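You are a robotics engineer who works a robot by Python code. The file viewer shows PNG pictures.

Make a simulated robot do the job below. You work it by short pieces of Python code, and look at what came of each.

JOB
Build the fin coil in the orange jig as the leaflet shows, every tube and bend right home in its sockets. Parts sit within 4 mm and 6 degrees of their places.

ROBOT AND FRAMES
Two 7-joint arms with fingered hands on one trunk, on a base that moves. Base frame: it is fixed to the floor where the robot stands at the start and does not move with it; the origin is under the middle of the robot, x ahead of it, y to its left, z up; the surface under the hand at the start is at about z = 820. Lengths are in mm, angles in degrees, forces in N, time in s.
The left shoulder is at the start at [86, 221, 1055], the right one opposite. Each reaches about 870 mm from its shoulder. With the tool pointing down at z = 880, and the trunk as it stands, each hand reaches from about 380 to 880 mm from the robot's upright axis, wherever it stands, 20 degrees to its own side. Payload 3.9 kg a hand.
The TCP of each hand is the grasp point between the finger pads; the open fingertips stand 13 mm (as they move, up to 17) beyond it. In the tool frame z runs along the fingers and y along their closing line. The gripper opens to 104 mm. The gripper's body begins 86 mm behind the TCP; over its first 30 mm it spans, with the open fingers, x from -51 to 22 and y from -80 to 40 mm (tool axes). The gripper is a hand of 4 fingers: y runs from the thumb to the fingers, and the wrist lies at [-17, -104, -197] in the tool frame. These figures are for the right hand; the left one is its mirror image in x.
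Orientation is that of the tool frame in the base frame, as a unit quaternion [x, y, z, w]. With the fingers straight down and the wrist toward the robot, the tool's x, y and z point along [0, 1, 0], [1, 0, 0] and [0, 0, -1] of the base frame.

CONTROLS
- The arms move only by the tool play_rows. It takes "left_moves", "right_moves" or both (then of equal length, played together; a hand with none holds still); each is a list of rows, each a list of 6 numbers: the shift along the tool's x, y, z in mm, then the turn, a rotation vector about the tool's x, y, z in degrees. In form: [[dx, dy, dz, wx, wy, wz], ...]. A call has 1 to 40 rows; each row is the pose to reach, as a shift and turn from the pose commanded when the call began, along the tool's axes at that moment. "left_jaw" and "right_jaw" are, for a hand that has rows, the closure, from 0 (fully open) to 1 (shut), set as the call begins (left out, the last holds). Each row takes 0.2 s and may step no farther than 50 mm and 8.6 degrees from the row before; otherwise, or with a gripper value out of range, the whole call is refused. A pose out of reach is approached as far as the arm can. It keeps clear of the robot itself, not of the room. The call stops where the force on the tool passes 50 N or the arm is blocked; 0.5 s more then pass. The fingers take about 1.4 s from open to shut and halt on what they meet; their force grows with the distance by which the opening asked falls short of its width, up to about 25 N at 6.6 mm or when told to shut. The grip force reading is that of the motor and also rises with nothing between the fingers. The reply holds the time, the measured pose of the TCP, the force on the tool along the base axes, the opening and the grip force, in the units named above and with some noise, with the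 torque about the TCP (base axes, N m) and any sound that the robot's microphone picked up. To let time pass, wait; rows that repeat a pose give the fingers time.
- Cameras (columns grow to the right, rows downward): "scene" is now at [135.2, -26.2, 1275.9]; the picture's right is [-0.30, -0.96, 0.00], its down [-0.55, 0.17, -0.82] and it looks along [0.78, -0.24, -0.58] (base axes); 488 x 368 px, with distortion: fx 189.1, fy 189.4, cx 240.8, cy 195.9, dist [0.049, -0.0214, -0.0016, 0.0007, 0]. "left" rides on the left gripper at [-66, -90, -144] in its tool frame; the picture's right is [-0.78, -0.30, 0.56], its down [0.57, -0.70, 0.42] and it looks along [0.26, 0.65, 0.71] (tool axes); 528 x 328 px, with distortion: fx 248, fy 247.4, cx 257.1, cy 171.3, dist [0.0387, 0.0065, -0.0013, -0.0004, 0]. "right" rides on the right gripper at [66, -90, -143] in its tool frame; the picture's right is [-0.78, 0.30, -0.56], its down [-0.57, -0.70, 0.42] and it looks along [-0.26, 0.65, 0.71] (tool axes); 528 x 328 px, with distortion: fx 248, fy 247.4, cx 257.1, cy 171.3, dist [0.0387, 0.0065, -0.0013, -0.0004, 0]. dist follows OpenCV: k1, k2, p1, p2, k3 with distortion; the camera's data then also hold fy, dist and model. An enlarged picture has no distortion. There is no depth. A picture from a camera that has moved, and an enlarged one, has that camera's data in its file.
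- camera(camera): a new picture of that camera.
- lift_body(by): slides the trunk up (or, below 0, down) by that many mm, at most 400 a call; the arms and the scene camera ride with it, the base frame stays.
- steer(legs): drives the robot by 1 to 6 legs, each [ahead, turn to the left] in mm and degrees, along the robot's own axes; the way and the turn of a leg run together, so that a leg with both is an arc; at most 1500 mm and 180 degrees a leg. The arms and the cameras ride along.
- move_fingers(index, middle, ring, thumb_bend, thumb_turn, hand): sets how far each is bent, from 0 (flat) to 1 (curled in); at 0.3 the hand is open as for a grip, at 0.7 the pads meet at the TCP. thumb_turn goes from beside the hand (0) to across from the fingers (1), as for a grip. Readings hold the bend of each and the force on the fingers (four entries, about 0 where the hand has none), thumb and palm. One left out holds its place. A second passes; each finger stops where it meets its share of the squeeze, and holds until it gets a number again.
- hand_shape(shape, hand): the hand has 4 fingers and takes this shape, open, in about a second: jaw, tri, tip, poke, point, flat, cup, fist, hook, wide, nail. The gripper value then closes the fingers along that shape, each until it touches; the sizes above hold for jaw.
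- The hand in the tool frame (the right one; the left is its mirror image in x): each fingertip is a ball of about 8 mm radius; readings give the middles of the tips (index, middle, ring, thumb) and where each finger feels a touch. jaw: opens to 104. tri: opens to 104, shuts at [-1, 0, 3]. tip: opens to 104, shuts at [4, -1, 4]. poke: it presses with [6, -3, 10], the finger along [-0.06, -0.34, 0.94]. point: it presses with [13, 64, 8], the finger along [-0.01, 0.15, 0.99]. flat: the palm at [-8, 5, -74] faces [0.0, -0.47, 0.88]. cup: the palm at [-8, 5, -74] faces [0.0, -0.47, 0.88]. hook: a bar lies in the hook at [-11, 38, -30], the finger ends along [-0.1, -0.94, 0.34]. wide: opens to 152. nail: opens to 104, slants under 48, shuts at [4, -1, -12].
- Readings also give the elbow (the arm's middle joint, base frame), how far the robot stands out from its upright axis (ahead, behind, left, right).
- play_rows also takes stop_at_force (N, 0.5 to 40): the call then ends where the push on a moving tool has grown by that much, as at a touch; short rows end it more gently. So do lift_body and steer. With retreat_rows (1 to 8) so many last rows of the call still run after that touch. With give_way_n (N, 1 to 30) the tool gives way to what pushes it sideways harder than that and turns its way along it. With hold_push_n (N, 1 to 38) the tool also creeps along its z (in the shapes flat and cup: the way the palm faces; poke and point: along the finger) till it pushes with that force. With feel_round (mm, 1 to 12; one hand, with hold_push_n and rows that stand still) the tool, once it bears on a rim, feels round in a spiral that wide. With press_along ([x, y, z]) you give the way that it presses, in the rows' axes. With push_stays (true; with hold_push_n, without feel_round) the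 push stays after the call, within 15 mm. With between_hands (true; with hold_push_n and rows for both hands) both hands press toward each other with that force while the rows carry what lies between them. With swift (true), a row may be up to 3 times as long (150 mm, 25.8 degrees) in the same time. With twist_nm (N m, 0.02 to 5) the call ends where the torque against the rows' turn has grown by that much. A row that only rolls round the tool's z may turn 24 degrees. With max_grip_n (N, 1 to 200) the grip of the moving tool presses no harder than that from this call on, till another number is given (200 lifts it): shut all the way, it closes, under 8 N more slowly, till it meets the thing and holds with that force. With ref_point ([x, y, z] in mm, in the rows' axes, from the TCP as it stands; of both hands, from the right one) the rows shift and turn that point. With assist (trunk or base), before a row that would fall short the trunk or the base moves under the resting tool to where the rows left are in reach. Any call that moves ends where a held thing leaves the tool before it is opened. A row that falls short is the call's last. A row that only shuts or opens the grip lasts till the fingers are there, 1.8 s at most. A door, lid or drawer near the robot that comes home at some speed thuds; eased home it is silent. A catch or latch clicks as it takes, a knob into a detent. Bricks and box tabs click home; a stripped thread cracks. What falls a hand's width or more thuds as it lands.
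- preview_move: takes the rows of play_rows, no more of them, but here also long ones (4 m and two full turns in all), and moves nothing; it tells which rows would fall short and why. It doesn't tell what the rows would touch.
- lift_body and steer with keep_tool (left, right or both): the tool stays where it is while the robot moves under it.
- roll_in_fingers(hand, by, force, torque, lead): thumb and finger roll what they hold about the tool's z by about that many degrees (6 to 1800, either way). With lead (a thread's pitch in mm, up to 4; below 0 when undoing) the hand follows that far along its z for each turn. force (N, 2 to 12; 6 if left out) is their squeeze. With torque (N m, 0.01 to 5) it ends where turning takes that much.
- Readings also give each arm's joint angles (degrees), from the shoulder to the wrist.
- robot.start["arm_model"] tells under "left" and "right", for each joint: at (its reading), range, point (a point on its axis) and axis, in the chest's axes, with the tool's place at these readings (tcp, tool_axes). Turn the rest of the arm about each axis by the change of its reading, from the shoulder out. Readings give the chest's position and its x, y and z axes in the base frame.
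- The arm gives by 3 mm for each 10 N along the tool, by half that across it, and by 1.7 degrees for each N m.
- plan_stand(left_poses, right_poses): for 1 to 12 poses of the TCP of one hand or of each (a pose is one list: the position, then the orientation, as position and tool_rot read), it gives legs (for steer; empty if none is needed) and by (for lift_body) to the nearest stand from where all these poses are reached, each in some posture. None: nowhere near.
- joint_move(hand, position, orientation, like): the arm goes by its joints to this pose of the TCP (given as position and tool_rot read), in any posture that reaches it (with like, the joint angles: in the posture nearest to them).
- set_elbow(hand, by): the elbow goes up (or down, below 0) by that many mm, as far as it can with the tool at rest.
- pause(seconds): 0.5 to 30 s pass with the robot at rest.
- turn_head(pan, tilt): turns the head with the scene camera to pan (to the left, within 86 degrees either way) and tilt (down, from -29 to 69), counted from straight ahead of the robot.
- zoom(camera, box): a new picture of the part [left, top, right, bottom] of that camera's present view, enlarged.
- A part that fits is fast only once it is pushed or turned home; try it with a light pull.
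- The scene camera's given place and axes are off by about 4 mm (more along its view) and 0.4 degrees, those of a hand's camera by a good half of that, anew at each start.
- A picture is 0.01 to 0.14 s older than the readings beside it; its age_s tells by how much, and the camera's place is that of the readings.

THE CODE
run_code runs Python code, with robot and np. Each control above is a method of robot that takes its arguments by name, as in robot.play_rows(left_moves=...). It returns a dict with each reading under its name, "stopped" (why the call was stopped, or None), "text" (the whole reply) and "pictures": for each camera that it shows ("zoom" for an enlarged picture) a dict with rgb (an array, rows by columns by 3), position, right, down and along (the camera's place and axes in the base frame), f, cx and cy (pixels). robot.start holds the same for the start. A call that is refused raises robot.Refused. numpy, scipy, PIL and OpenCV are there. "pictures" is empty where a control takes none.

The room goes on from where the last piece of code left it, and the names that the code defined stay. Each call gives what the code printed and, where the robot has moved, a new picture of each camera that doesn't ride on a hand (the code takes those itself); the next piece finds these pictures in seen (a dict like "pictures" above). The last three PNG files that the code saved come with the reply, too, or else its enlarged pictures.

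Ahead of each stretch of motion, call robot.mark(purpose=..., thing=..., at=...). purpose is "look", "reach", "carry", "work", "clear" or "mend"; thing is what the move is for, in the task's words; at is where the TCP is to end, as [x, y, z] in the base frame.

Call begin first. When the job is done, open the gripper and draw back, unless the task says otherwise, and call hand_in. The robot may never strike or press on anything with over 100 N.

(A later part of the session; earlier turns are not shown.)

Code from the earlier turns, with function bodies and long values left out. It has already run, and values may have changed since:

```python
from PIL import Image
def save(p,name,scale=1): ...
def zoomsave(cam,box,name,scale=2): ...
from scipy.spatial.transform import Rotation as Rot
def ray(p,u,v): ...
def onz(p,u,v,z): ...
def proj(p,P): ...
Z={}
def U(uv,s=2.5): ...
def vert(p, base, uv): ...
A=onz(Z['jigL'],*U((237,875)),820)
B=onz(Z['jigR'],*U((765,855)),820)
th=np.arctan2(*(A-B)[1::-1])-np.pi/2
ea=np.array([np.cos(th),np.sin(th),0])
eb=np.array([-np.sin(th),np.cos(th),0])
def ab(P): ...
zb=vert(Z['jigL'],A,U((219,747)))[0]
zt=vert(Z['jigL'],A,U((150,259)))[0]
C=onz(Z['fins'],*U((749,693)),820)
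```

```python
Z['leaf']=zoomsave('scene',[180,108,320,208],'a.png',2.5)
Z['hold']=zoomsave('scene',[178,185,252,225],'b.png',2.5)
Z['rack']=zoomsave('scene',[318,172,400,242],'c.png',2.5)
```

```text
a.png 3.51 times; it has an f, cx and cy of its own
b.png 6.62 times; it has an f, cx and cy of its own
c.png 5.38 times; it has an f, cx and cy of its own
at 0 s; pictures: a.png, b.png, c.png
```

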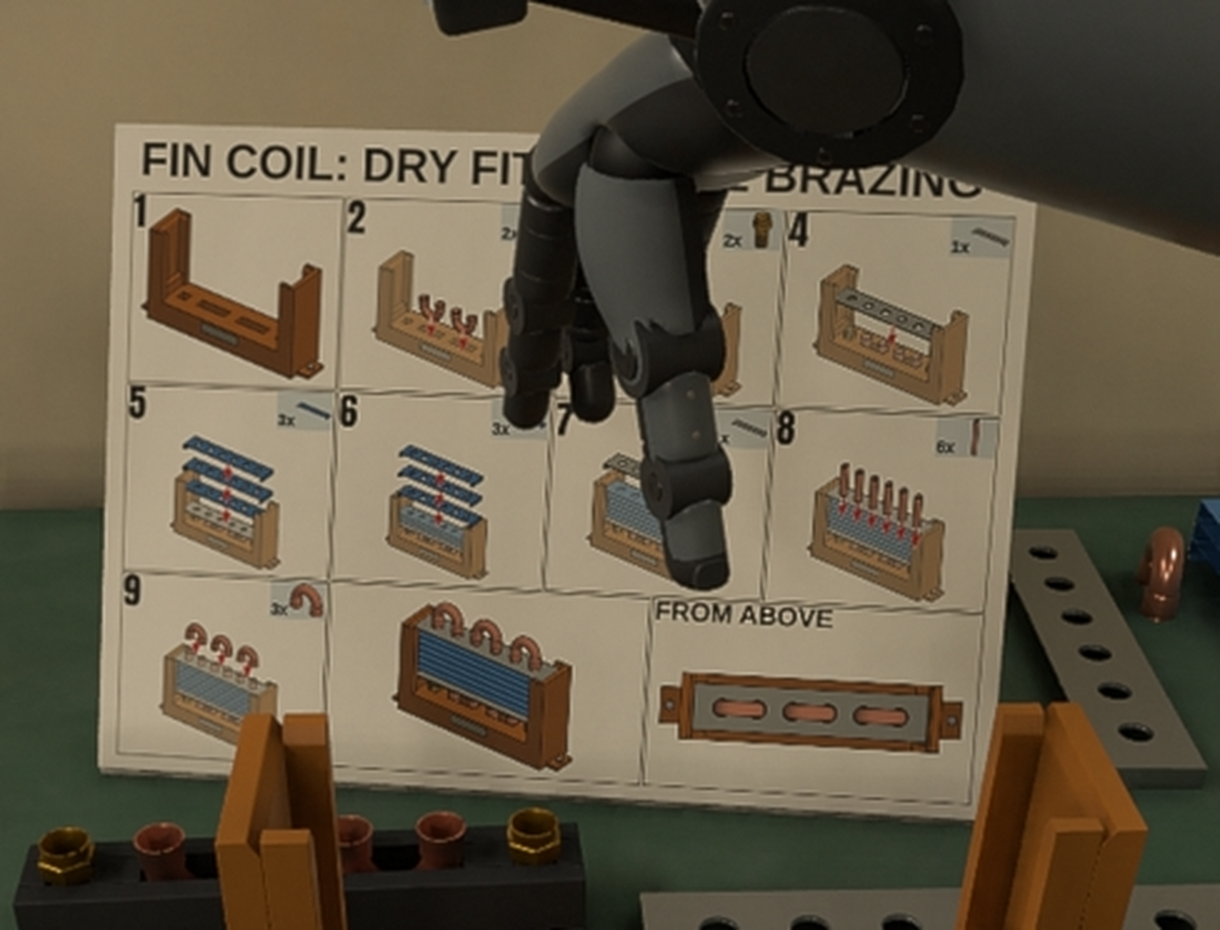

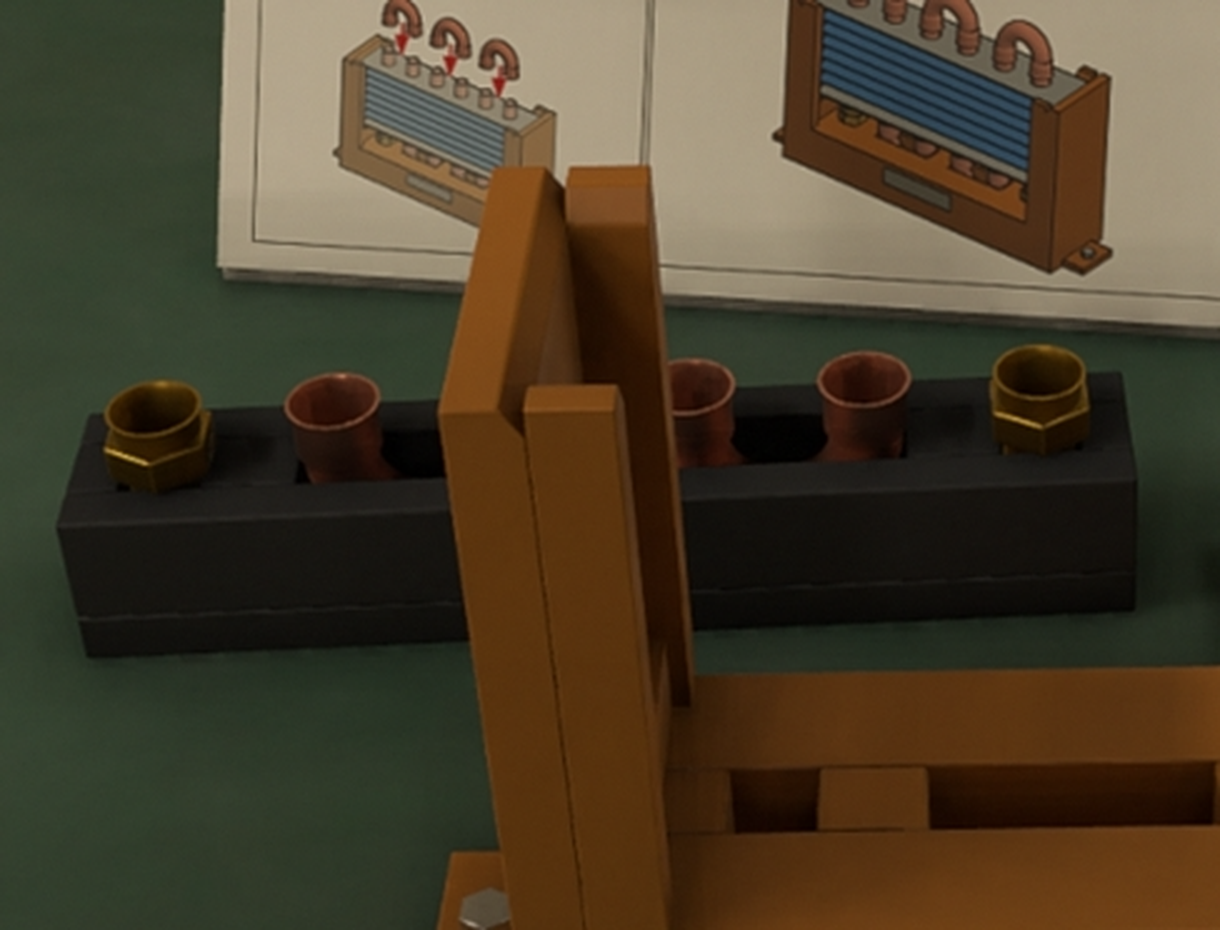

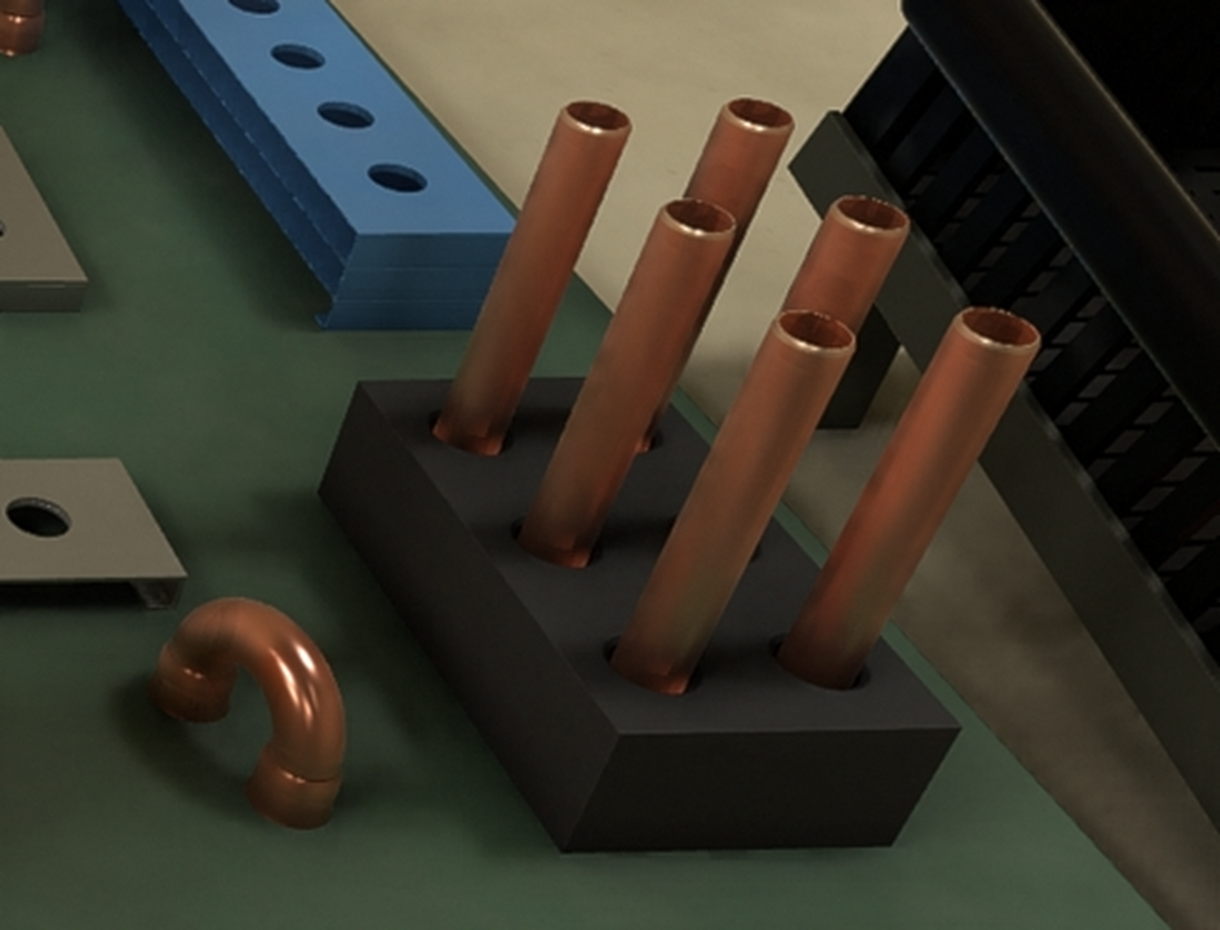

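```python
from scipy.optimize import least_squares
p=Z['leaf']
BL=onz(p,*U((98,767)),824); BR=onz(p,*U((977,815)),824); print('leaf',ab(BL),ab(BR))
e=(BR-BL)/np.linalg.norm(BR-BL)
o,d=ray(p,*U((116,124))); TL=o+d*((BL-o)@e)/(d@e); print('TL',ab(TL), 'TR',ab(TL+BR-BL))
p=Z['hold']
C=onz(p,*U((87,657)),820); D=onz(p,*U((1134,609)),820); print('holder',ab(C),ab(D),vert(p,C,U((58,526))),vert(p,D,U((1137,479))))
for uv in [(58,526),(1137,479),(90,415),(1121,373)]: print(ab(onz(p,*U(uv),857)))
for zz in (870,873,876):
  print(zz,[ab(onz(p,*U(uv),zz))[:2] for uv in [(154,408),(333,400),(690,386),(864,378),(1039,371)]], np.linalg.norm(onz(p,*U((285,402)),zz)-onz(p,*U((381,398)),zz)))
p=Z['rack']
C=onz(p,*U((563,852)),820); D=onz(p,*U((891,846)),820); print('rack',ab(C),ab(D),vert(p,C,U((619,732))),vert(p,D,U((960,728))))
for uv in [(619,732),(960,728),(360,381),(470,432),(557,543),(653,665),(820,662)]: print(ab(onz(p,*U(uv),850)))
for base,top in [((470,432),(596,117)),((557,543),(699,217)),((653,665),(816,330)),((820,662),(999,328))]:
    print(vert(p,onz(p,*U(base),850),U(top)))
for uv in [(596,117),(699,217),(816,330),(758,114),(871,215),(999,328)]: print(ab(onz(p,*U(uv),948)))
print('tube d',np.linalg.norm(onz(p,*U((776,330)),948)-onz(p,*U((856,335)),948)))
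print('bend2',ab(onz(p,*U((190,697)),820)),ab(onz(p,*U((290,800)),820)))
```

```text
leaf [801.95 203.62 824.  ] [ 752.23 -210.19  824.  ]
TL [ 955.9   185.12 1082.63] TR [ 906.18 -228.69 1082.63]
holder [656.39 205.22 820.  ] [666.6  -23.96 820.  ] (np.float64(856.7042562422091), np.float64(0.2905263309528449)) (np.float64(856.7986572684024), np.float64(0.026769812086212194))
[656.12 204.81 857.  ]
[666.35 -23.92 857.  ]
[694.99 206.62 857.  ]
[704.89 -22.31 857.  ]
870 [array([679.84, 187.35]), array([681.74, 149.3 ]), array([684.88,  72.57]), array([686.85,  34.84]), array([688.46,  -3.37])] 20.515179705170784
873 [array([675.83, 186.05]), array([677.72, 148.28]), array([680.83,  72.12]), array([682.79,  34.66]), array([684.39,  -3.26])] 20.36355236071278
876 [array([671.82, 184.75]), array([673.7 , 147.26]), array([676.78,  71.66]), array([678.72,  34.49]), array([680.31,  -3.15])] 20.211925016254728
rack [ 550.16 -360.54  820.  ] [ 550.07 -440.16  820.  ] (np.float64(859.397490731691), np.float64(0.5969297995936061)) (np.float64(858.9461203110121), np.float64(0.31435291793679))
[ 559.89 -368.48  850.  ]
[ 559.17 -449.63  850.  ]
[ 698.05 -368.94  850.  ]
[ 674.34 -388.57  850.  ]
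[ 627.84 -388.65  850.  ]
[ 582.26 -388.82  850.  ]
[ 582.28 -430.    850.  ]
(np.float64(949.4301314142218), np.float64(0.5411251357953548))
(np.float64(949.7994386520902), np.float64(0.739260202755945))
(np.float64(949.8849351058764), np.float64(0.4334394026699656))
(np.float64(949.6246247793043), np.float64(0.5052119148626101))
[ 677.01 -389.89  948.  ]
[ 631.01 -390.28  948.  ]
[ 585.13 -390.81  948.  ]
[ 677.44 -431.39  948.  ]
[ 630.84 -431.44  948.  ]
[ 584.86 -431.84  948.  ]
tube d 16.735368233745657
bend2 [ 604.88 -292.01  820.  ] [ 568.6  -302.42  820.  ]
at 0 s; pictures: none, as the robot has not moved
```

```python
AM=robot.start['arm_model']
def fk(hand,q):
    m=AM[hand]; R=np.eye(3); t=np.zeros(3); pts=[]; axs=[]
    for i in range(7):
        a=np.array(m['axis'][i]); pt=np.array(m['point'][i])
        pts.append(R@pt+t); axs.append(R@a)
        Ri=Rot.from_rotvec(a/np.linalg.norm(a)*np.radians(q[i]-m['at'][i])).as_matrix()
        t=R@(pt-Ri@pt)+t; R=R@Ri
    return R@np.array(m['tcp'])+t, R@np.array(m['tool_axes']).T, np.array(pts), np.array(axs)
def ik(hand,P,R,q0=None,w=0.002,it=60):
    m=AM[hand]; rg=np.array(m['range']); q=np.array(m['at'] if q0 is None else q0,float); mid=rg.mean(1); half=(rg[:,1]-rg[:,0])/2
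    for k in range(it):
        p,Rr,pts,axs=fk(hand,q)
        e=np.r_[P-p,200*Rot.from_matrix(R@Rr.T).as_rotvec()]
        J=np.vstack([np.cross(axs,p-pts).T,200*axs.T])
        Jp=J.T@np.linalg.inv(J@J.T+100*np.eye(6))
        g=-((q-mid)/half)**5*0.15*(k<it-15)
        dq=Jp@e+(np.eye(7)-np.linalg.pinv(J)@J)@g
        dq*=min(1,0.3/np.abs(dq).max())
        q=np.clip(q+np.degrees(dq),rg[:,0],rg[:,1])
    p,Rr,pts,axs=fk(hand,q)
    return q,np.linalg.norm(P-p)+200*Rot.from_matrix(R@Rr.T).magnitude(),pts,np.min(np.minimum(q-rg[:,0],rg[:,1]-q))
R0=np.array([[0,1,0],[1,0,0],[0,0,-1.]]).T
def Rz(d): return Rot.from_euler('z',d,degrees=True).as_matrix()
T=dict(jigL=(570,50,870,0),jigR=(570,-140,870,0),jigLh=(570,50,1110,0),jigRh=(570,-140,1110,0),jigC=(570,-45,890,0),pl1=(663,-175,834,0),fin=(889,-424,834,89),finh=(860,-400,1010,89),pl2=(902,-304,834,88),tube1=(568,-421,950,0),tube2=(658,-380,1000,0),b2=(587,-297,860,106),b2m=(587,-297,860,-74),b1=(480,-210,860,-20),b3=(970,-371,860,85),hL=(676,186,868,2),hR=(684,-3,868,2))
def test(a0,b0,hd,dz,hand='right',keys=None):
    out=[]
    for k,(a,b,z,yaw) in T.items():
        if keys and k not in keys: continue
        P=Rz(-hd)@np.array([a-a0,b-b0,z-1047-dz]); R=Rz(yaw-hd)@R0
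        q,e,pts,mg=ik(hand,P,R)
        out.append(f"{k}:{'X%.0f'%e if e>2 else '%.0f'%mg}")
    print((a0,b0,hd,dz),' '.join(out))
for a0,b0,hd in [(200,-200,0),(200,-130,0),(200,-200,15),(200,-280,20),(240,-200,0)]:
    for dz in (0,100): test(a0,b0,hd,dz)
```

```text
(200, -200, 0, 0) jigL:29 jigR:1 jigLh:22 jigRh:17 jigC:19 pl1:11 fin:28 finh:19 pl2:34 tube1:X330 tube2:X25 b2:9 b2m:X4 b1:X169 b3:X49 hL:X109 hR:33
(200, -200, 0, 100) jigL:22 jigR:8 jigLh:28 jigRh:6 jigC:22 pl1:20 fin:32 finh:27 pl2:32 tube1:X420 tube2:X73 b2:11 b2m:X40 b1:X64 b3:X59 hL:X101 hR:32
(200, -130, 0, 0) jigL:24 jigR:X98 jigLh:24 jigRh:7 jigC:5 pl1:4 fin:21 finh:14 pl2:30 tube1:X230 tube2:X14 b2:10 b2m:X40 b1:X579 b3:X60 hL:16 hR:29
(200, -130, 0, 100) jigL:24 jigR:X8 jigLh:28 jigRh:X46 jigC:10 pl1:12 fin:X12 finh:22 pl2:26 tube1:X297 tube2:X77 b2:12 b2m:X8 b1:X6 b3:X68 hL:10 hR:30
(200, -200, 15, 0) jigL:28 jigR:X106 jigLh:21 jigRh:8 jigC:8 pl1:X8 fin:33 finh:22 pl2:39 tube1:X229 tube2:X153 b2:X13 b2m:X53 b1:X306 b3:26 hL:21 hR:28
(200, -200, 15, 100) jigL:22 jigR:X18 jigLh:26 jigRh:X44 jigC:11 pl1:8 fin:38 finh:31 pl2:45 tube1:X257 tube2:X320 b2:1 b2m:X57 b1:X163 b3:X6 hL:14 hR:26
(200, -280, 20, 0) jigL:27 jigR:1 jigLh:19 jigRh:17 jigC:21 pl1:6 fin:40 finh:28 pl2:44 tube1:X306 tube2:X156 b2:X42 b2m:0 b1:X113 b3:34 hL:X93 hR:28
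(200, -280, 20, 100) jigL:24 jigR:7 jigLh:25 jigRh:6 jigC:22 pl1:15 fin:46 finh:38 pl2:51 tube1:X392 tube2:X396 b2:X19 b2m:X104 b1:X28 b3:40 hL:X124 hR:26
(240, -200, 0, 0) jigL:28 jigR:X34 jigLh:21 jigRh:13 jigC:15 pl1:5 fin:32 finh:23 pl2:38 tube1:X320 tube2:X91 b2:0 b2m:X3 b1:X206 b3:X7 hL:X41 hR:32
(240, -200, 0, 100) jigL:20 jigR:3 jigLh:27 jigRh:2 jigC:18 pl1:14 fin:37 finh:30 pl2:44 tube1:X408 tube2:X192 b2:3 b2m:X69 b1:X96 b3:X19 hL:X134 hR:29
at 0 s; pictures: none, as the robot has not moved
```

```python
import time
Z['hand']=zoomsave('scene',[205,40,335,180],'a.png',2.5)
Z['rc']=zoomsave('right',[20,130,260,328],'b.png',2.5)
```

```text
a.png 2.74 times; it has an f, cx and cy of its own
b.png 1.67 times; it has an f, cx and cy of its own
at 0 s; pictures: a.png, b.png
```

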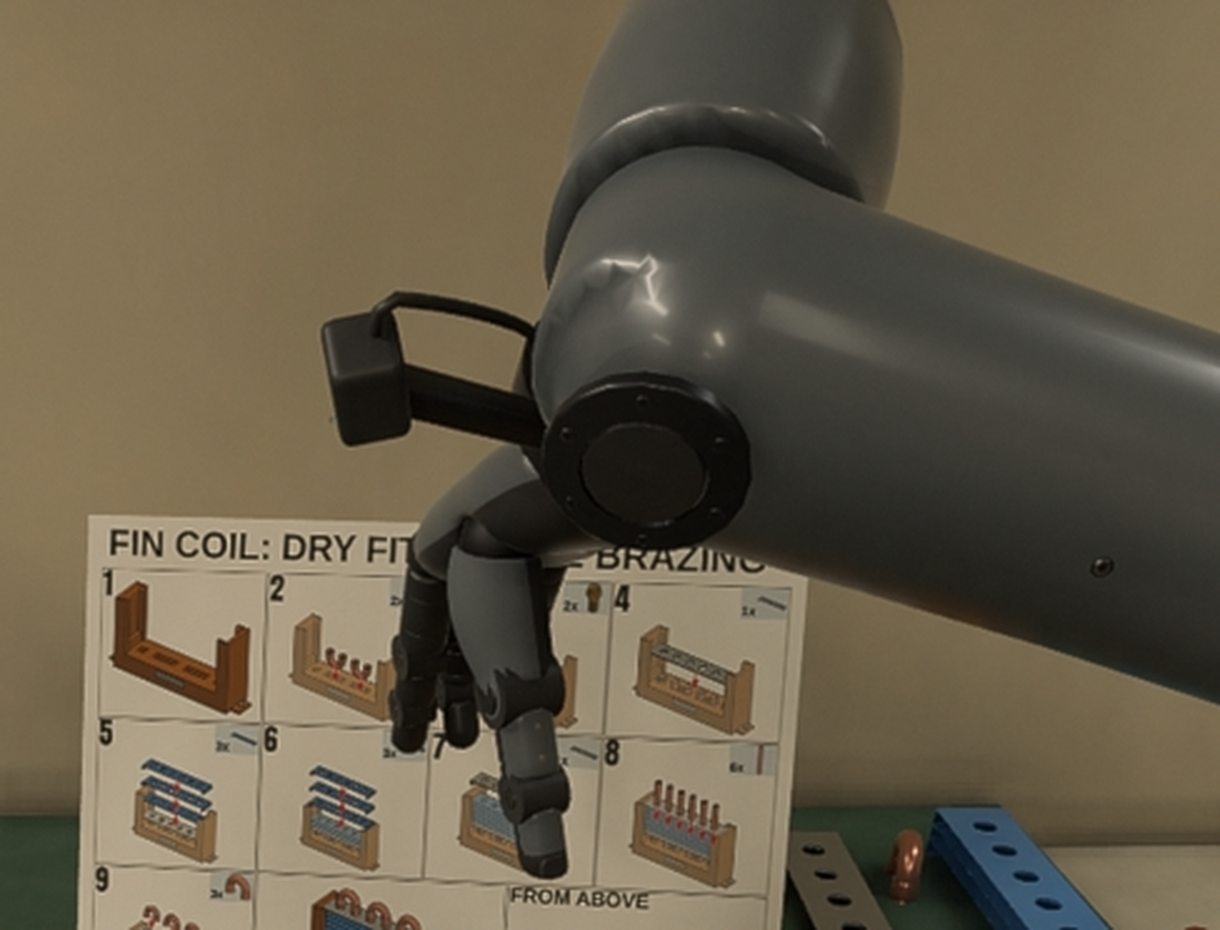

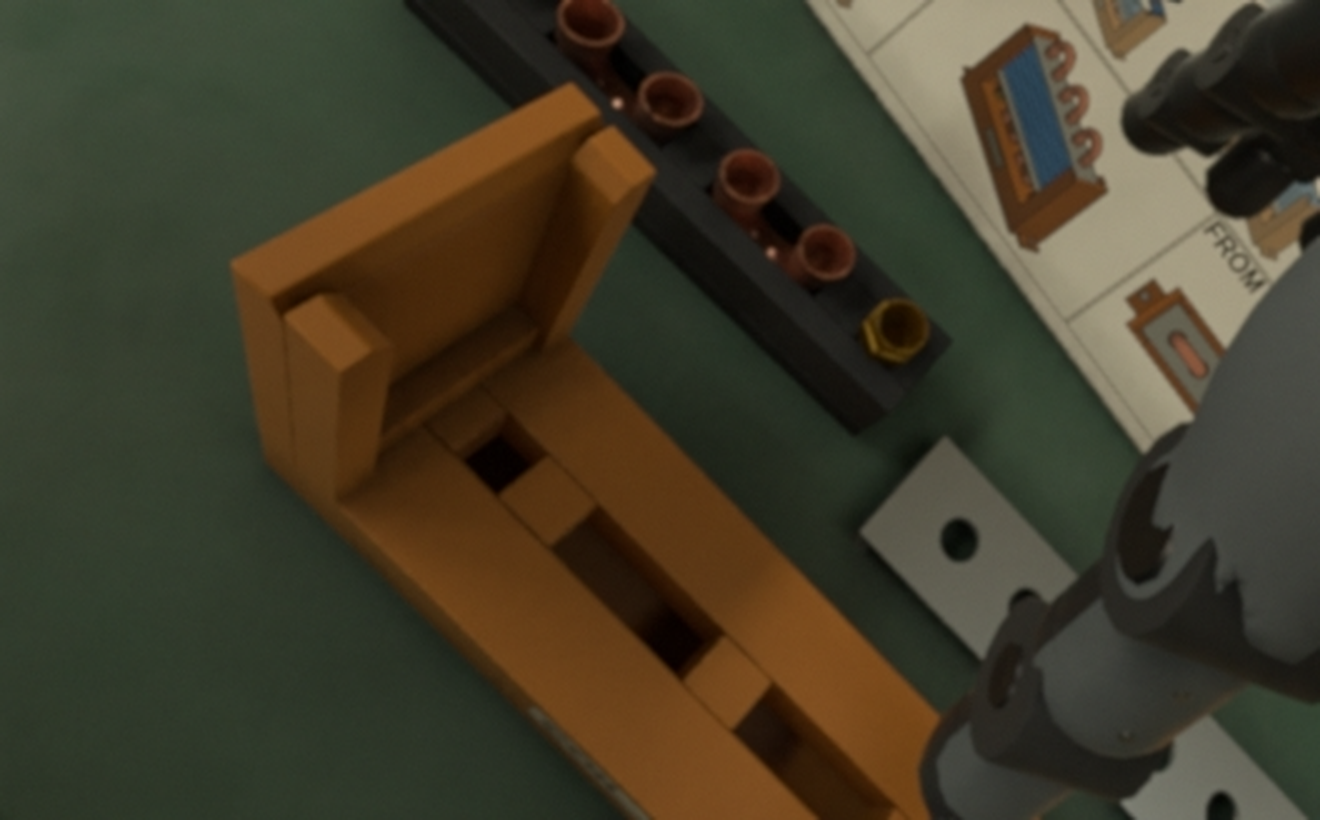

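```python
Z['r1']=zoomsave('right',[25,140,165,228],'a.png',2.5)
Z['r2']=zoomsave('right',[50,215,230,327],'b.png',2.5)
Z['r3']=zoomsave('right',[70,100,250,240],'c.png',2.5)
```

```text
a.png 3.75 times; it has an f, cx and cy of its own
b.png 2.95 times; it has an f, cx and cy of its own
c.png 2.35 times; it has an f, cx and cy of its own
at 0 s; pictures: a.png, b.png, c.png
```

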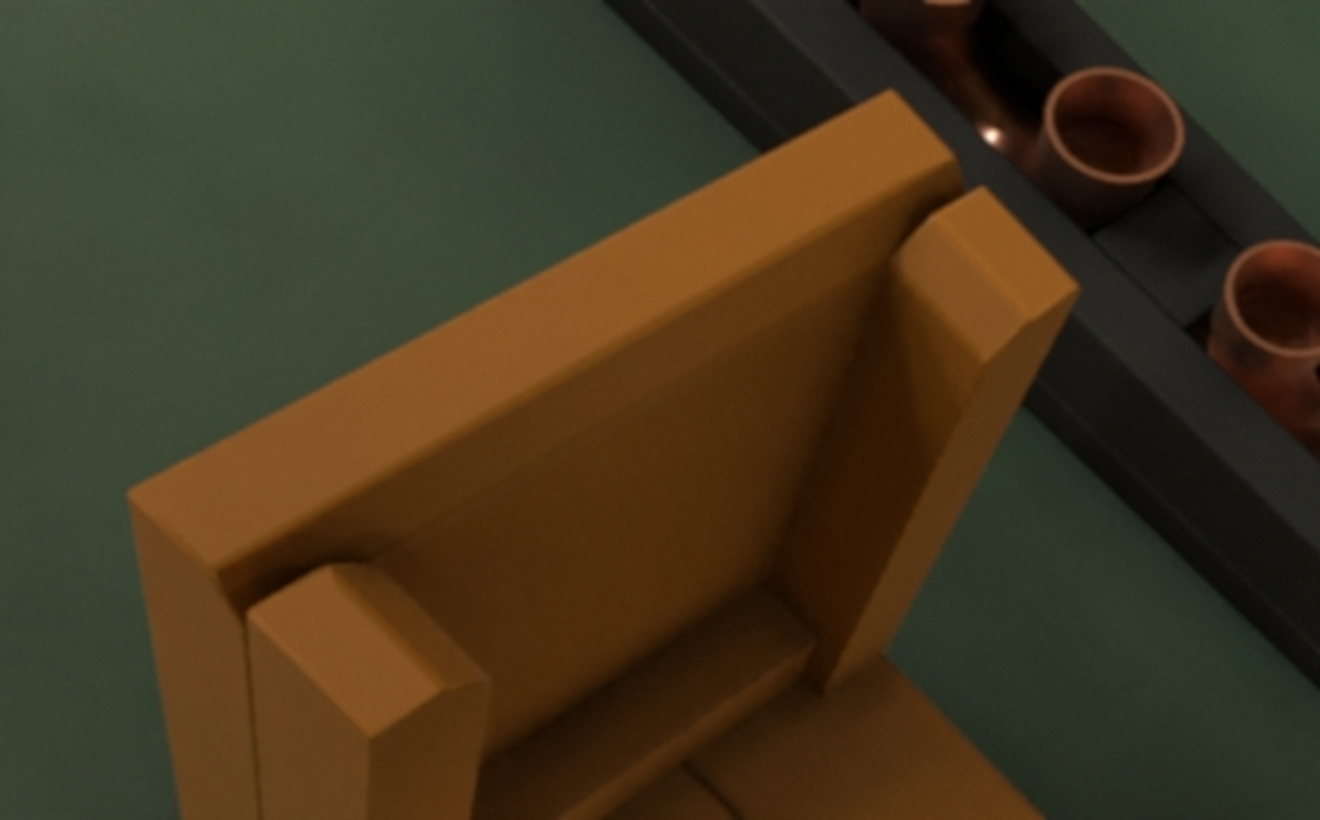

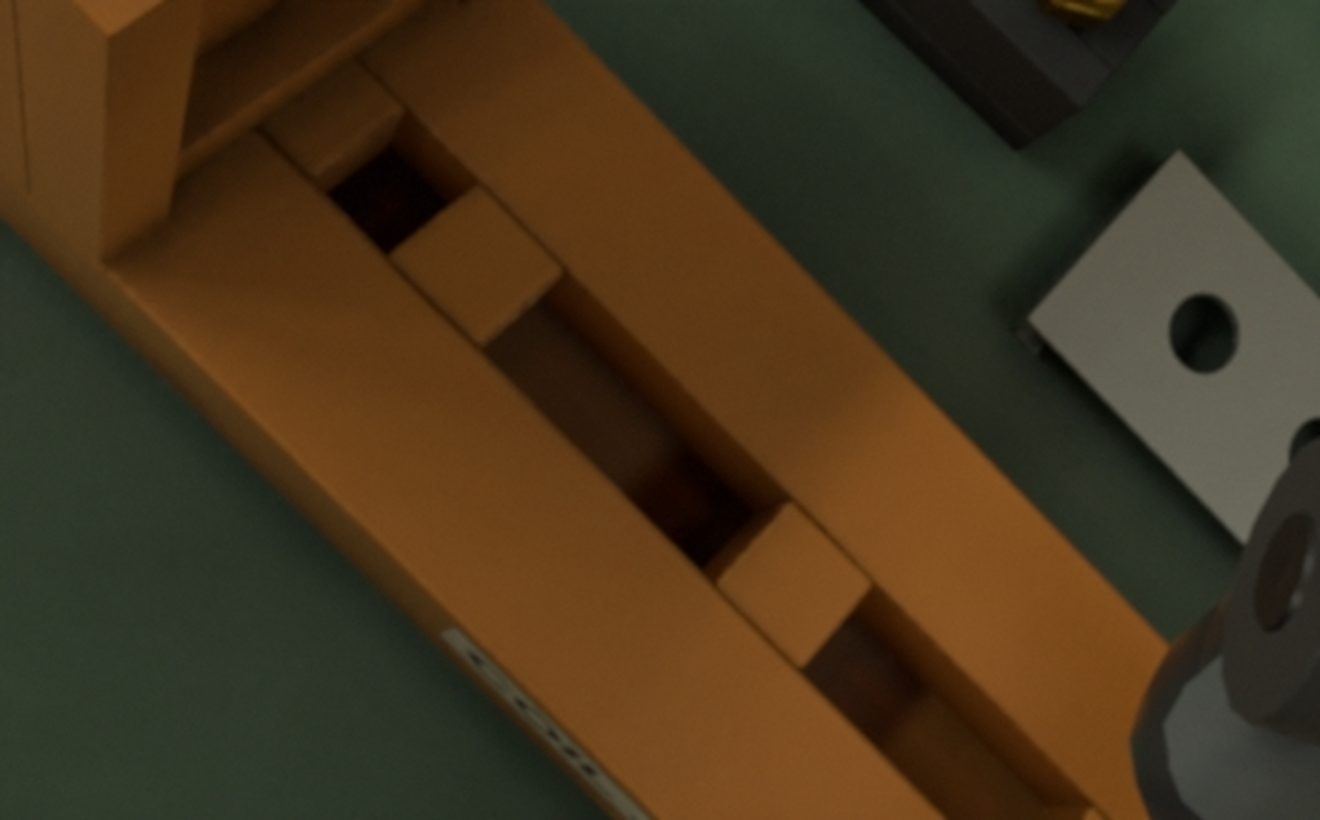

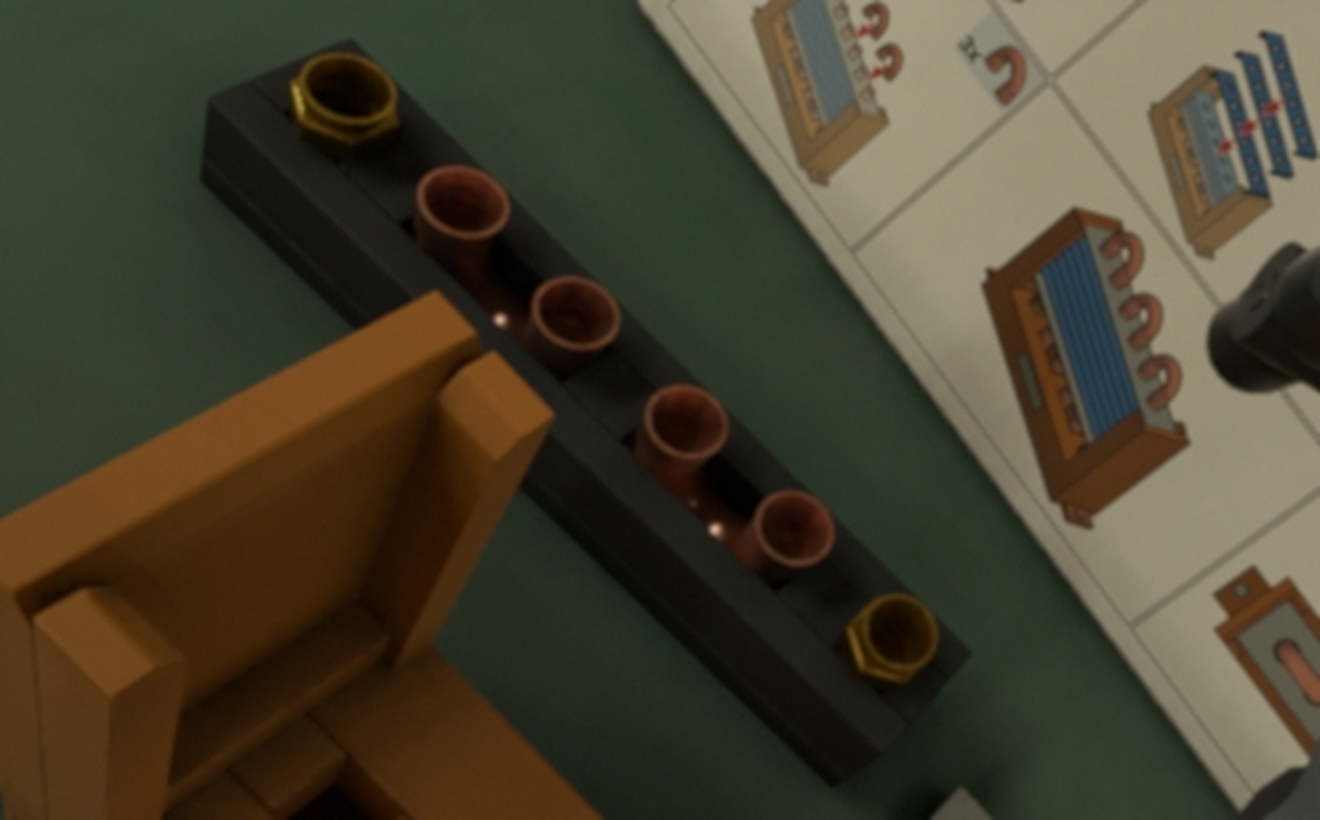

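```python
E=np.c_[ea,eb,[0,0,1]]   # work frame (a,b,z) -> base
def W2B(v): return E@np.array(v,float)
def corr(p,c):
    # c: 6 numbers, shift (mm) and turn (deg) in the camera's own axes
    Rc=np.c_[p['right'],p['down'],p['along']]; u,s,vt=np.linalg.svd(Rc); Rc=u@vt
    R2=Rc@Rot.from_rotvec(np.radians(c[3:])).as_matrix()
    q=dict(p); q['position']=p['position']+Rc@np.array(c[:3]); q['right'],q['down'],q['along']=R2.T
    return q
PAR=dict(ja=570.2,jb=-45,jy=0,zt=820,W=35.8,Lh=140,H1=37,H2=157,sw=8.5,ri=113,wi=127,rw=26,P=38,
         ha=680,hb=91,hy=2.6,hs=53,pa=663,pb=-175,py=0,ph=11.5,pL=126,pW=25)
for c in ('scene','right','left'):
    for i in range(6): PAR[c+str(i)]=0.
def cam(P,c): return [P[c+str(i)] for i in range(6)]
def loc(a,b,y,z,v,u): return W2B(np.array([a,b,z])+Rz(y)@np.array([v,u,0]))
def J(P,v,u,h):
    ev=lambda s: eval(s,{},P) if isinstance(s,str) else s
    return loc(P['ja'],P['jb'],P['jy'],P['zt']+ev(h),ev(v),ev(u))
def Hh(P,v,u,h):
    ev=lambda s: eval(s,{},P) if isinstance(s,str) else s
    return loc(P['ha'],P['hb'],P['hy'],P['zt']+ev(h),ev(v),ev(u))
def P1(P,v,u,h):
    ev=lambda s: eval(s,{},P) if isinstance(s,str) else s
    return loc(P['pa'],P['pb'],P['py'],P['zt']+ev(h),ev(v),ev(u))
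OBS=[]
def add(key,c,f,lst,sig=1.5):
    for (uv,*pt) in lst: OBS.append((key,c,f,U(uv),pt,sig/2.5))
add('jigL','scene',J,[((237,875),'-W','Lh',0),((219,747),'-W','Lh','H1'),((150,259),'-W','Lh','H2'),((200,32),'W','Lh','H2'),((418,587),'sw','2.5*P+sw','H1'),((502,585),'sw','2.5*P-sw','H1'),((420,645),'-sw','2.5*P+sw','H1'),((499,643),'-sw','2.5*P-sw','H1'),((600,584),'sw','1.5*P+sw','H1'),((867,579),'sw','.5*P-sw','H1'),((603,642),'-sw','1.5*P+sw','H1'),((871,637),'-sw','.5*P-sw','H1'),((967,577),'sw','-.5*P+sw','H1'),((972,635),'-sw','-.5*P+sw','H1'),((360,742),'-W','ri','H1'),((286,744),'-W','wi','H1'),((343,31),'W','ri','H2'),((313,254),'-W','ri','H2')])
add('jigR','scene',J,[((765,855),'-W','-Lh',0),((793,737),'-W','-Lh','H1'),((914,287),'-W','-Lh','H2'),((806,81),'W','-Lh','H2'),((413,600),'sw','-1.5*P-sw','H1'),((423,654),'-sw','-1.5*P-sw','H1'),((503,598),'sw','-2.5*P+sw','H1'),((516,652),'-sw','-2.5*P+sw','H1'),((581,597),'sw','-2.5*P-sw','H1'),((594,651),'-sw','-2.5*P-sw','H1'),((668,738),'-W','-ri','H1'),((735,737),'-W','-wi','H1'),((590,517),'W','-ri','H1'),((676,83),'W','-ri','H2'),((602,542),'rw','-ri','H1')])
add('jigR','scene',P1,[((97,387),'pW','pL','ph'),((110,514),'-pW','pL','ph'),((1113,496),'-pW','-pL','ph'),((1044,373),'pW','-pL','ph'),((224,446),0,'2.5*P','ph'),((371,443),0,'1.5*P','ph'),((519,441),0,'.5*P','ph'),((959,435),0,'-2.5*P','ph'),((1104,531),'-pW','-pL',0)])
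add('hold','scene',Hh,[((154,408),0,'2.5*P','hs'),((333,400),0,'1.5*P','hs'),((864,378),0,'-1.5*P','hs'),((1039,371),0,'-2.5*P','hs')],3)
add('r1','right',J,[((128,495),'-W','Lh','H2'),((891,88),'W','Lh','H2'),((1079,288),'W','ri','H2'),((983,186),'W','wi','H2'),((372,738),'-W','ri','H2'),((247,611),'-W','wi','H2'),((884,654),'W','ri','H1'),((826,692),'rw','ri','H1')],2)
add('r2','right',J,[((102,260),'-W','ri','H1'),((168,217),'-rw','ri','H1'),((405,110),'sw','2.5*P+sw','H1'),((479,185),'sw','2.5*P-sw','H1'),((389,256),'-sw','2.5*P-sw','H1'),((563,268),'sw','1.5*P+sw','H1'),((481,345),'-sw','1.5*P+sw','H1'),((791,502),'sw','.5*P-sw','H1'),((716,582),'-sw','.5*P-sw','H1'),((874,584),'sw','-.5*P+sw','H1'),((802,668),'-sw','-.5*P+sw','H1')],2)
add('r2','right',P1,[((1179,150),'pW','pL','ph'),((1027,319),'-pW','pL','ph'),((1204,333),0,'2.5*P','ph')],2)
add('r3','right',Hh,[((346,88),0,'2.5*P','hs'),((463,202),0,'1.5*P','hs'),((576,314),0,'.5*P','hs'),((686,421),0,'-.5*P','hs'),((795,528),0,'-1.5*P','hs'),((897,630),0,'-2.5*P','hs')],2.5)
PRI={'zt':(820,5)}
for c,s,r in (('scene',3,.3),('right',1.7,.17),('left',1.7,.17)):
    for i in range(6): PRI[c+str(i)]=(0,(s*(1.6 if i==2 else 1)) if i<3 else r)
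def solve(show=True):
    global PAR
    ks=list(PAR); 
    def res(x):
        P=dict(zip(ks,x)); r=[]; cache={}
        for key,c,f,uv,pt,sig in OBS:
            if key not in cache: cache[key]=corr(Z[key],cam(P,c))
            r+=list((proj(cache[key],f(P,*pt))[0]-uv)/sig)
        for k,(m,s) in PRI.items(): r.append((P[k]-m)/s)
        return np.array(r)
    s=least_squares(res,[PAR[k] for k in ks],loss='soft_l1')
    PAR=dict(zip(ks,s.x)); sd=np.sqrt(np.diag(np.linalg.pinv(s.jac.T@s.jac)))
    if show: print(' '.join(f'{k}={PAR[k]:.2f}({d:.1f})' for k,d in zip(ks,sd)))
    r=res(s.x)[:2*len(OBS)].reshape(-1,2); print('rms',np.sqrt((r**2).mean()))
    for o,rr in zip(OBS,r):
        if np.abs(rr).max()>2.5: print(o[0],o[4],rr)
solve()
```

```text
ja=565.58(2.6) jb=-43.04(1.8) jy=-0.19(0.2) zt=822.41(4.3) W=35.55(0.4) Lh=139.39(1.5) H1=36.69(0.5) H2=156.16(1.7) sw=8.44(0.1) ri=112.02(1.2) wi=126.27(1.4) rw=26.26(0.4) P=37.76(0.4) ha=675.46(3.4) hb=92.86(2.0) hy=2.53(0.3) hs=52.19(1.0) pa=657.77(3.3) pb=-172.08(2.7) py=-0.26(0.2) ph=11.41(0.5) pL=125.36(1.4) pW=24.82(0.4) scene0=-0.28(1.8) scene1=0.49(2.0) scene2=-2.00(4.1) scene3=-0.10(0.1) scene4=-0.11(0.2) scene5=0.11(0.1) right0=0.06(1.6) right1=0.04(1.6) right2=1.06(2.5) right3=-0.12(0.1) right4=-0.21(0.1) right5=0.01(0.1) left0=0.00(1.7) left1=0.00(1.7) left2=0.00(2.7) left3=0.00(0.2) left4=0.00(0.2) left5=0.00(0.2)
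rms 0.8786530578887155
jigL ['-sw', '2.5*P+sw', 'H1'] [-2.96 -0.38]
r2 ['-rw', 'ri', 'H1'] [-2.61  0.54]
r2 ['sw', '1.5*P+sw', 'H1'] [2.7  0.88]
at 0 s; pictures: none, as the robot has not moved
```

```python
for i in range(4):
    r=robot.camera(camera='right'); p=r['pictures']['right']; print(list(r.keys()),p['position'],p['along']*100)
st=robot.start
def pose(r,h='right'): return np.array(r[h+'_position'],float),Rot.from_quat(r[h+'_tool_rot']).as_matrix()
print(st['right_tool_rot'],st['right_position'])
from PIL import ImageDraw
def overlay(p,name,scale=2.5,pts=(),lines=(),balls=(),gain=1.0):
    im=Image.fromarray(np.clip(255*(p['rgb']/255.)**(1/gain),0,255).astype(np.uint8)); im=im.resize((int(im.width*scale),int(im.height*scale)),Image.LANCZOS); d=ImageDraw.Draw(im)
    S=lambda P:(proj(p,P)+.5)*scale-.5
    for P in pts:
        x,y=S(P)[0]; d.line([x-5,y,x+5,y],fill=(0,255,255)); d.line([x,y-5,x,y+5],fill=(0,255,255))
    for Ln in lines:
        if (((np.array(Ln)-p['position'])@p['along'])>10).all(): d.line([tuple(q) for q in S(Ln)],fill=(0,255,0))
    for P,r in balls:
        v=P-p['position']; v/=np.linalg.norm(v); e1=np.cross(v,[0,0,1]); e1/=np.linalg.norm(e1); e2=np.cross(v,e1)
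        d.line([tuple(q) for q in S([P+r*(np.cos(t)*e1+np.sin(t)*e2) for t in np.linspace(0,2*np.pi,40)])],fill=(255,0,255))
    im.save(name)
P,Rr=pose(st); tips=[P+Rr@np.array(t) for t in st['right_fingertips']]
z=robot.zoom(camera='scene',box=[225,130,285,176])['pictures']['zoom']
overlay(corr(z,cam(PAR,'scene')),'a.png',2,balls=[(t,8) for t in tips],gain=1.6)
z=robot.zoom(camera='right',box=[190,120,330,328])['pictures']['zoom']
overlay(corr(z,cam(PAR,'right')),'b.png',2.5,balls=[(t,8) for t in tips],gain=1.6)
```

```text
['stopped', 'text', 'taken', 'pictures'] [ 473.9 -118.1 1212. ] [ 64.89 -26.69 -71.25]
['stopped', 'text', 'taken', 'pictures'] [ 473.9 -118.1 1212. ] [ 64.89 -26.69 -71.25]
['stopped', 'text', 'taken', 'pictures'] [ 473.9 -118.1 1212. ] [ 64.89 -26.69 -71.25]
['stopped', 'text', 'taken', 'pictures'] [ 473.9 -118.1 1212. ] [ 64.89 -26.69 -71.25]
[0.708, 0.706, 0.0, 0.0] [563.8, -183.9, 1070.6]
at 0 s; pictures: a.png, b.png
```

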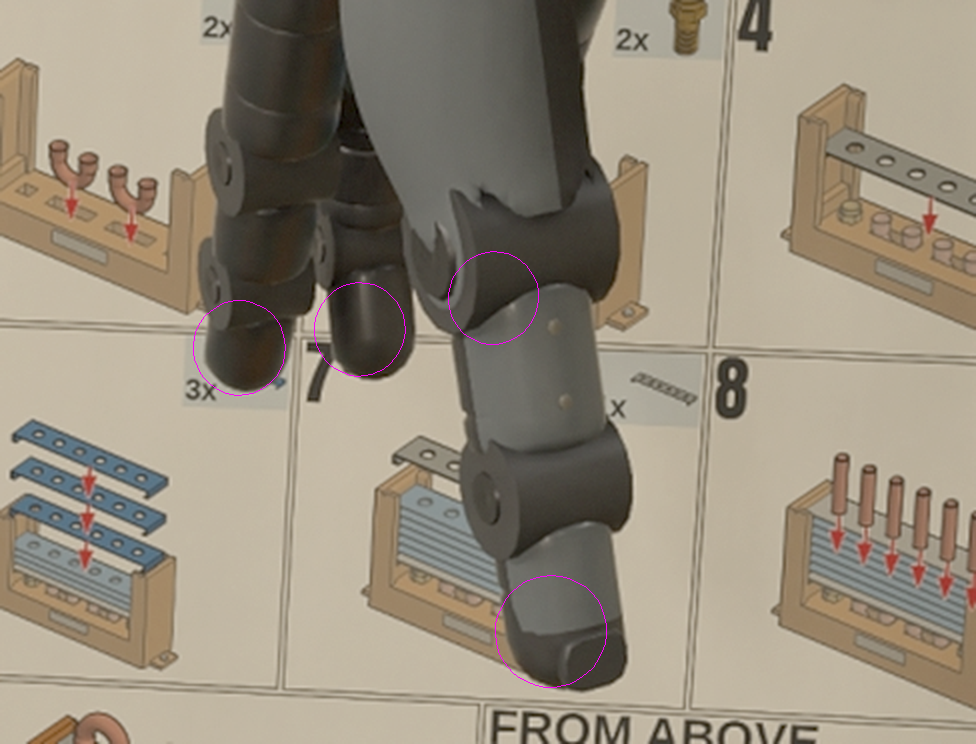

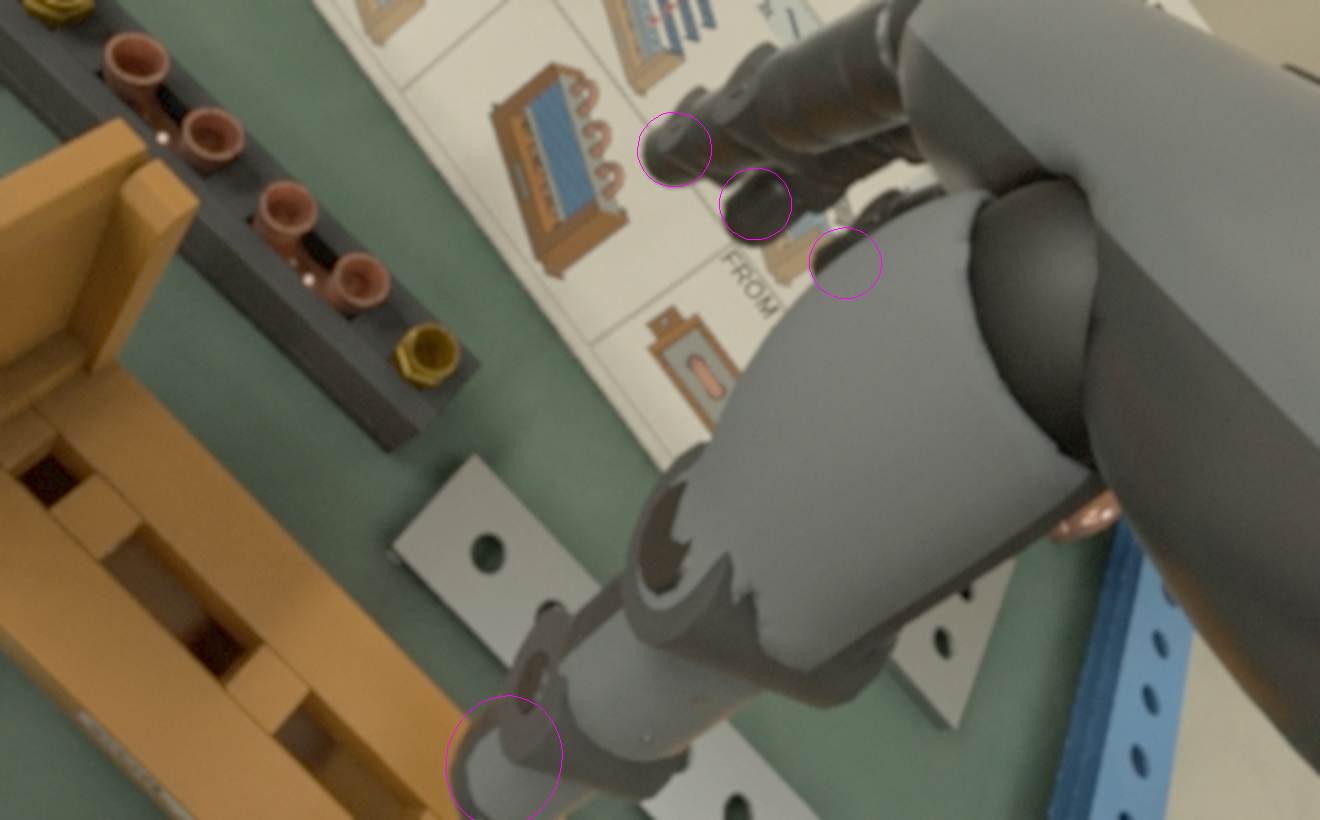

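```python
from scipy.spatial.transform import Slerp
LOG=[]; last={'r':robot.start}
def keep(r): LOG.append(r); last['r']=r; return r
def B2W(P): return E.T@np.array(P,float)
def Rw(yaw=0,lean=0,pitch=0):
    # tool orientation in base: yaw about vertical from the work frame; lean>0 leans the hand's body to tool +x; pitch>0 leans it to tool +y
    return E@Rz(yaw)@R0@Rot.from_euler('x',pitch,degrees=True).as_matrix()@Rot.from_euler('y',-lean,degrees=True).as_matrix()
def show(r,h='right'):
    P,R=pose(r,h); 
    print('t',r['t'],'stop',r['stopped'],'| pos',B2W(P),'rot',Rot.from_matrix((E@R0).T@R).as_rotvec(degrees=True),'| F',B2W(r[h+'_contact_force']),'T',B2W(r[h+'_ft_torque']),'| w',r[h+'_width'],'grip',r[h+'_finger_force'],'ff',r[h+'_finger forces'])
    print('   tips',r[h+'_fingertips'],'bend',r[h+'_bend'],'q',r[h+'_joint angles'],'elbow',B2W(r[h+'_elbow']))
    for k in r:
        if 'sound' in k or 'heard' in k or 'touch' in k: print('  ',k,r[k])
robot.mark(purpose='reach',thing='first lower bend',at=[float(x) for x in W2B([673,150,872])])
r=keep(robot.hand_shape(shape='tri',hand='right')); print(r['text']); print(r.keys())
```

```text
t: 0.9
left_position: [535.6, 281.7, 1093.1]
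left_tool_rot: [0.707, 0.707, 0.0, 0.0]
left_contact_force: [-0.3, -0.8, -0.3]
left_ft_torque: [-0.02, -0.01, 0.07]
left_width: 103.6
left_finger_force: 0.2
left_shape: jaw
left_bend: [0.3, 0.3, 0.3, 0.3, 0.98]
left_finger forces: [0.0, 0.0, 0.1, 0.1, 0.0, 0.0]
left_fingertips: [[-11.6, 58.3, 2.9], [10.7, 60.4, 4.1], [36.1, 60.3, 0.1], [0.3, -60.0, 1.1]]
left_joint angles: [51.8, 59.0, -2.6, 118.0, 64.3, -115.1, 40.8]
left_elbow: [274.1, 435.0, 1004.9]
right_position: [563.8, -183.9, 1070.6]
right_tool_rot: [0.708, 0.706, 0.0, 0.0]
right_contact_force: [0.4, -0.3, -0.1]
right_ft_torque: [0.03, 0.02, 0.0]
right_width: 103.6
right_finger_force: 0.0
right_shape: tri
right_bend: [0.3, 0.3, 0.93, 0.3, 0.98]
right_finger forces: [0.0, 0.0, 0.0, 0.0, 0.1, 0.1]
right_fingertips: [[11.7, 58.0, 3.2], [-11.1, 60.1, 3.4], [-30.0, -7.0, -51.3], [0.4, -60.8, 1.2]]
right_joint angles: [82.5, 79.1, -50.3, 119.8, 80.5, -87.3, 60.4]
right_elbow: [252.0, -454.0, 1135.6]
trunk travel left (down, up): [-500.0, 440.0]
robot x, y, heading: [-1.4, -0.7, 0.0]
stands out: [640.0, 235.0, 518.0, 518.0]
chest position: [-0.2, 0.0, 1046.8]
chest axes: [[1.0, 0.0, -0.0002], [0.0, 1.0, 0.0], [0.0002, 0.0, 1.0]]
head pan, tilt: [-17.2, 35.3]
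dict_keys(['stopped', 'text', 't', 'left_position', 'left_tool_rot', 'left_contact_force', 'left_ft_torque', 'left_width', 'left_finger_force', 'left_shape', 'left_bend', 'left_finger forces', 'left_fingertips', 'left_joint angles', 'left_elbow', 'right_position', 'right_tool_rot', 'right_contact_force', 'right_ft_torque', 'right_width', 'right_finger_force', 'right_shape', 'right_bend', 'right_finger forces', 'right_fingertips', 'right_joint angles', 'right_elbow', 'trunk travel left (down, up)', 'robot x, y, heading', 'stands out', 'chest position', 'chest axes', 'head pan, tilt', 'pictures'])
at 1 s; pictures: scene
```

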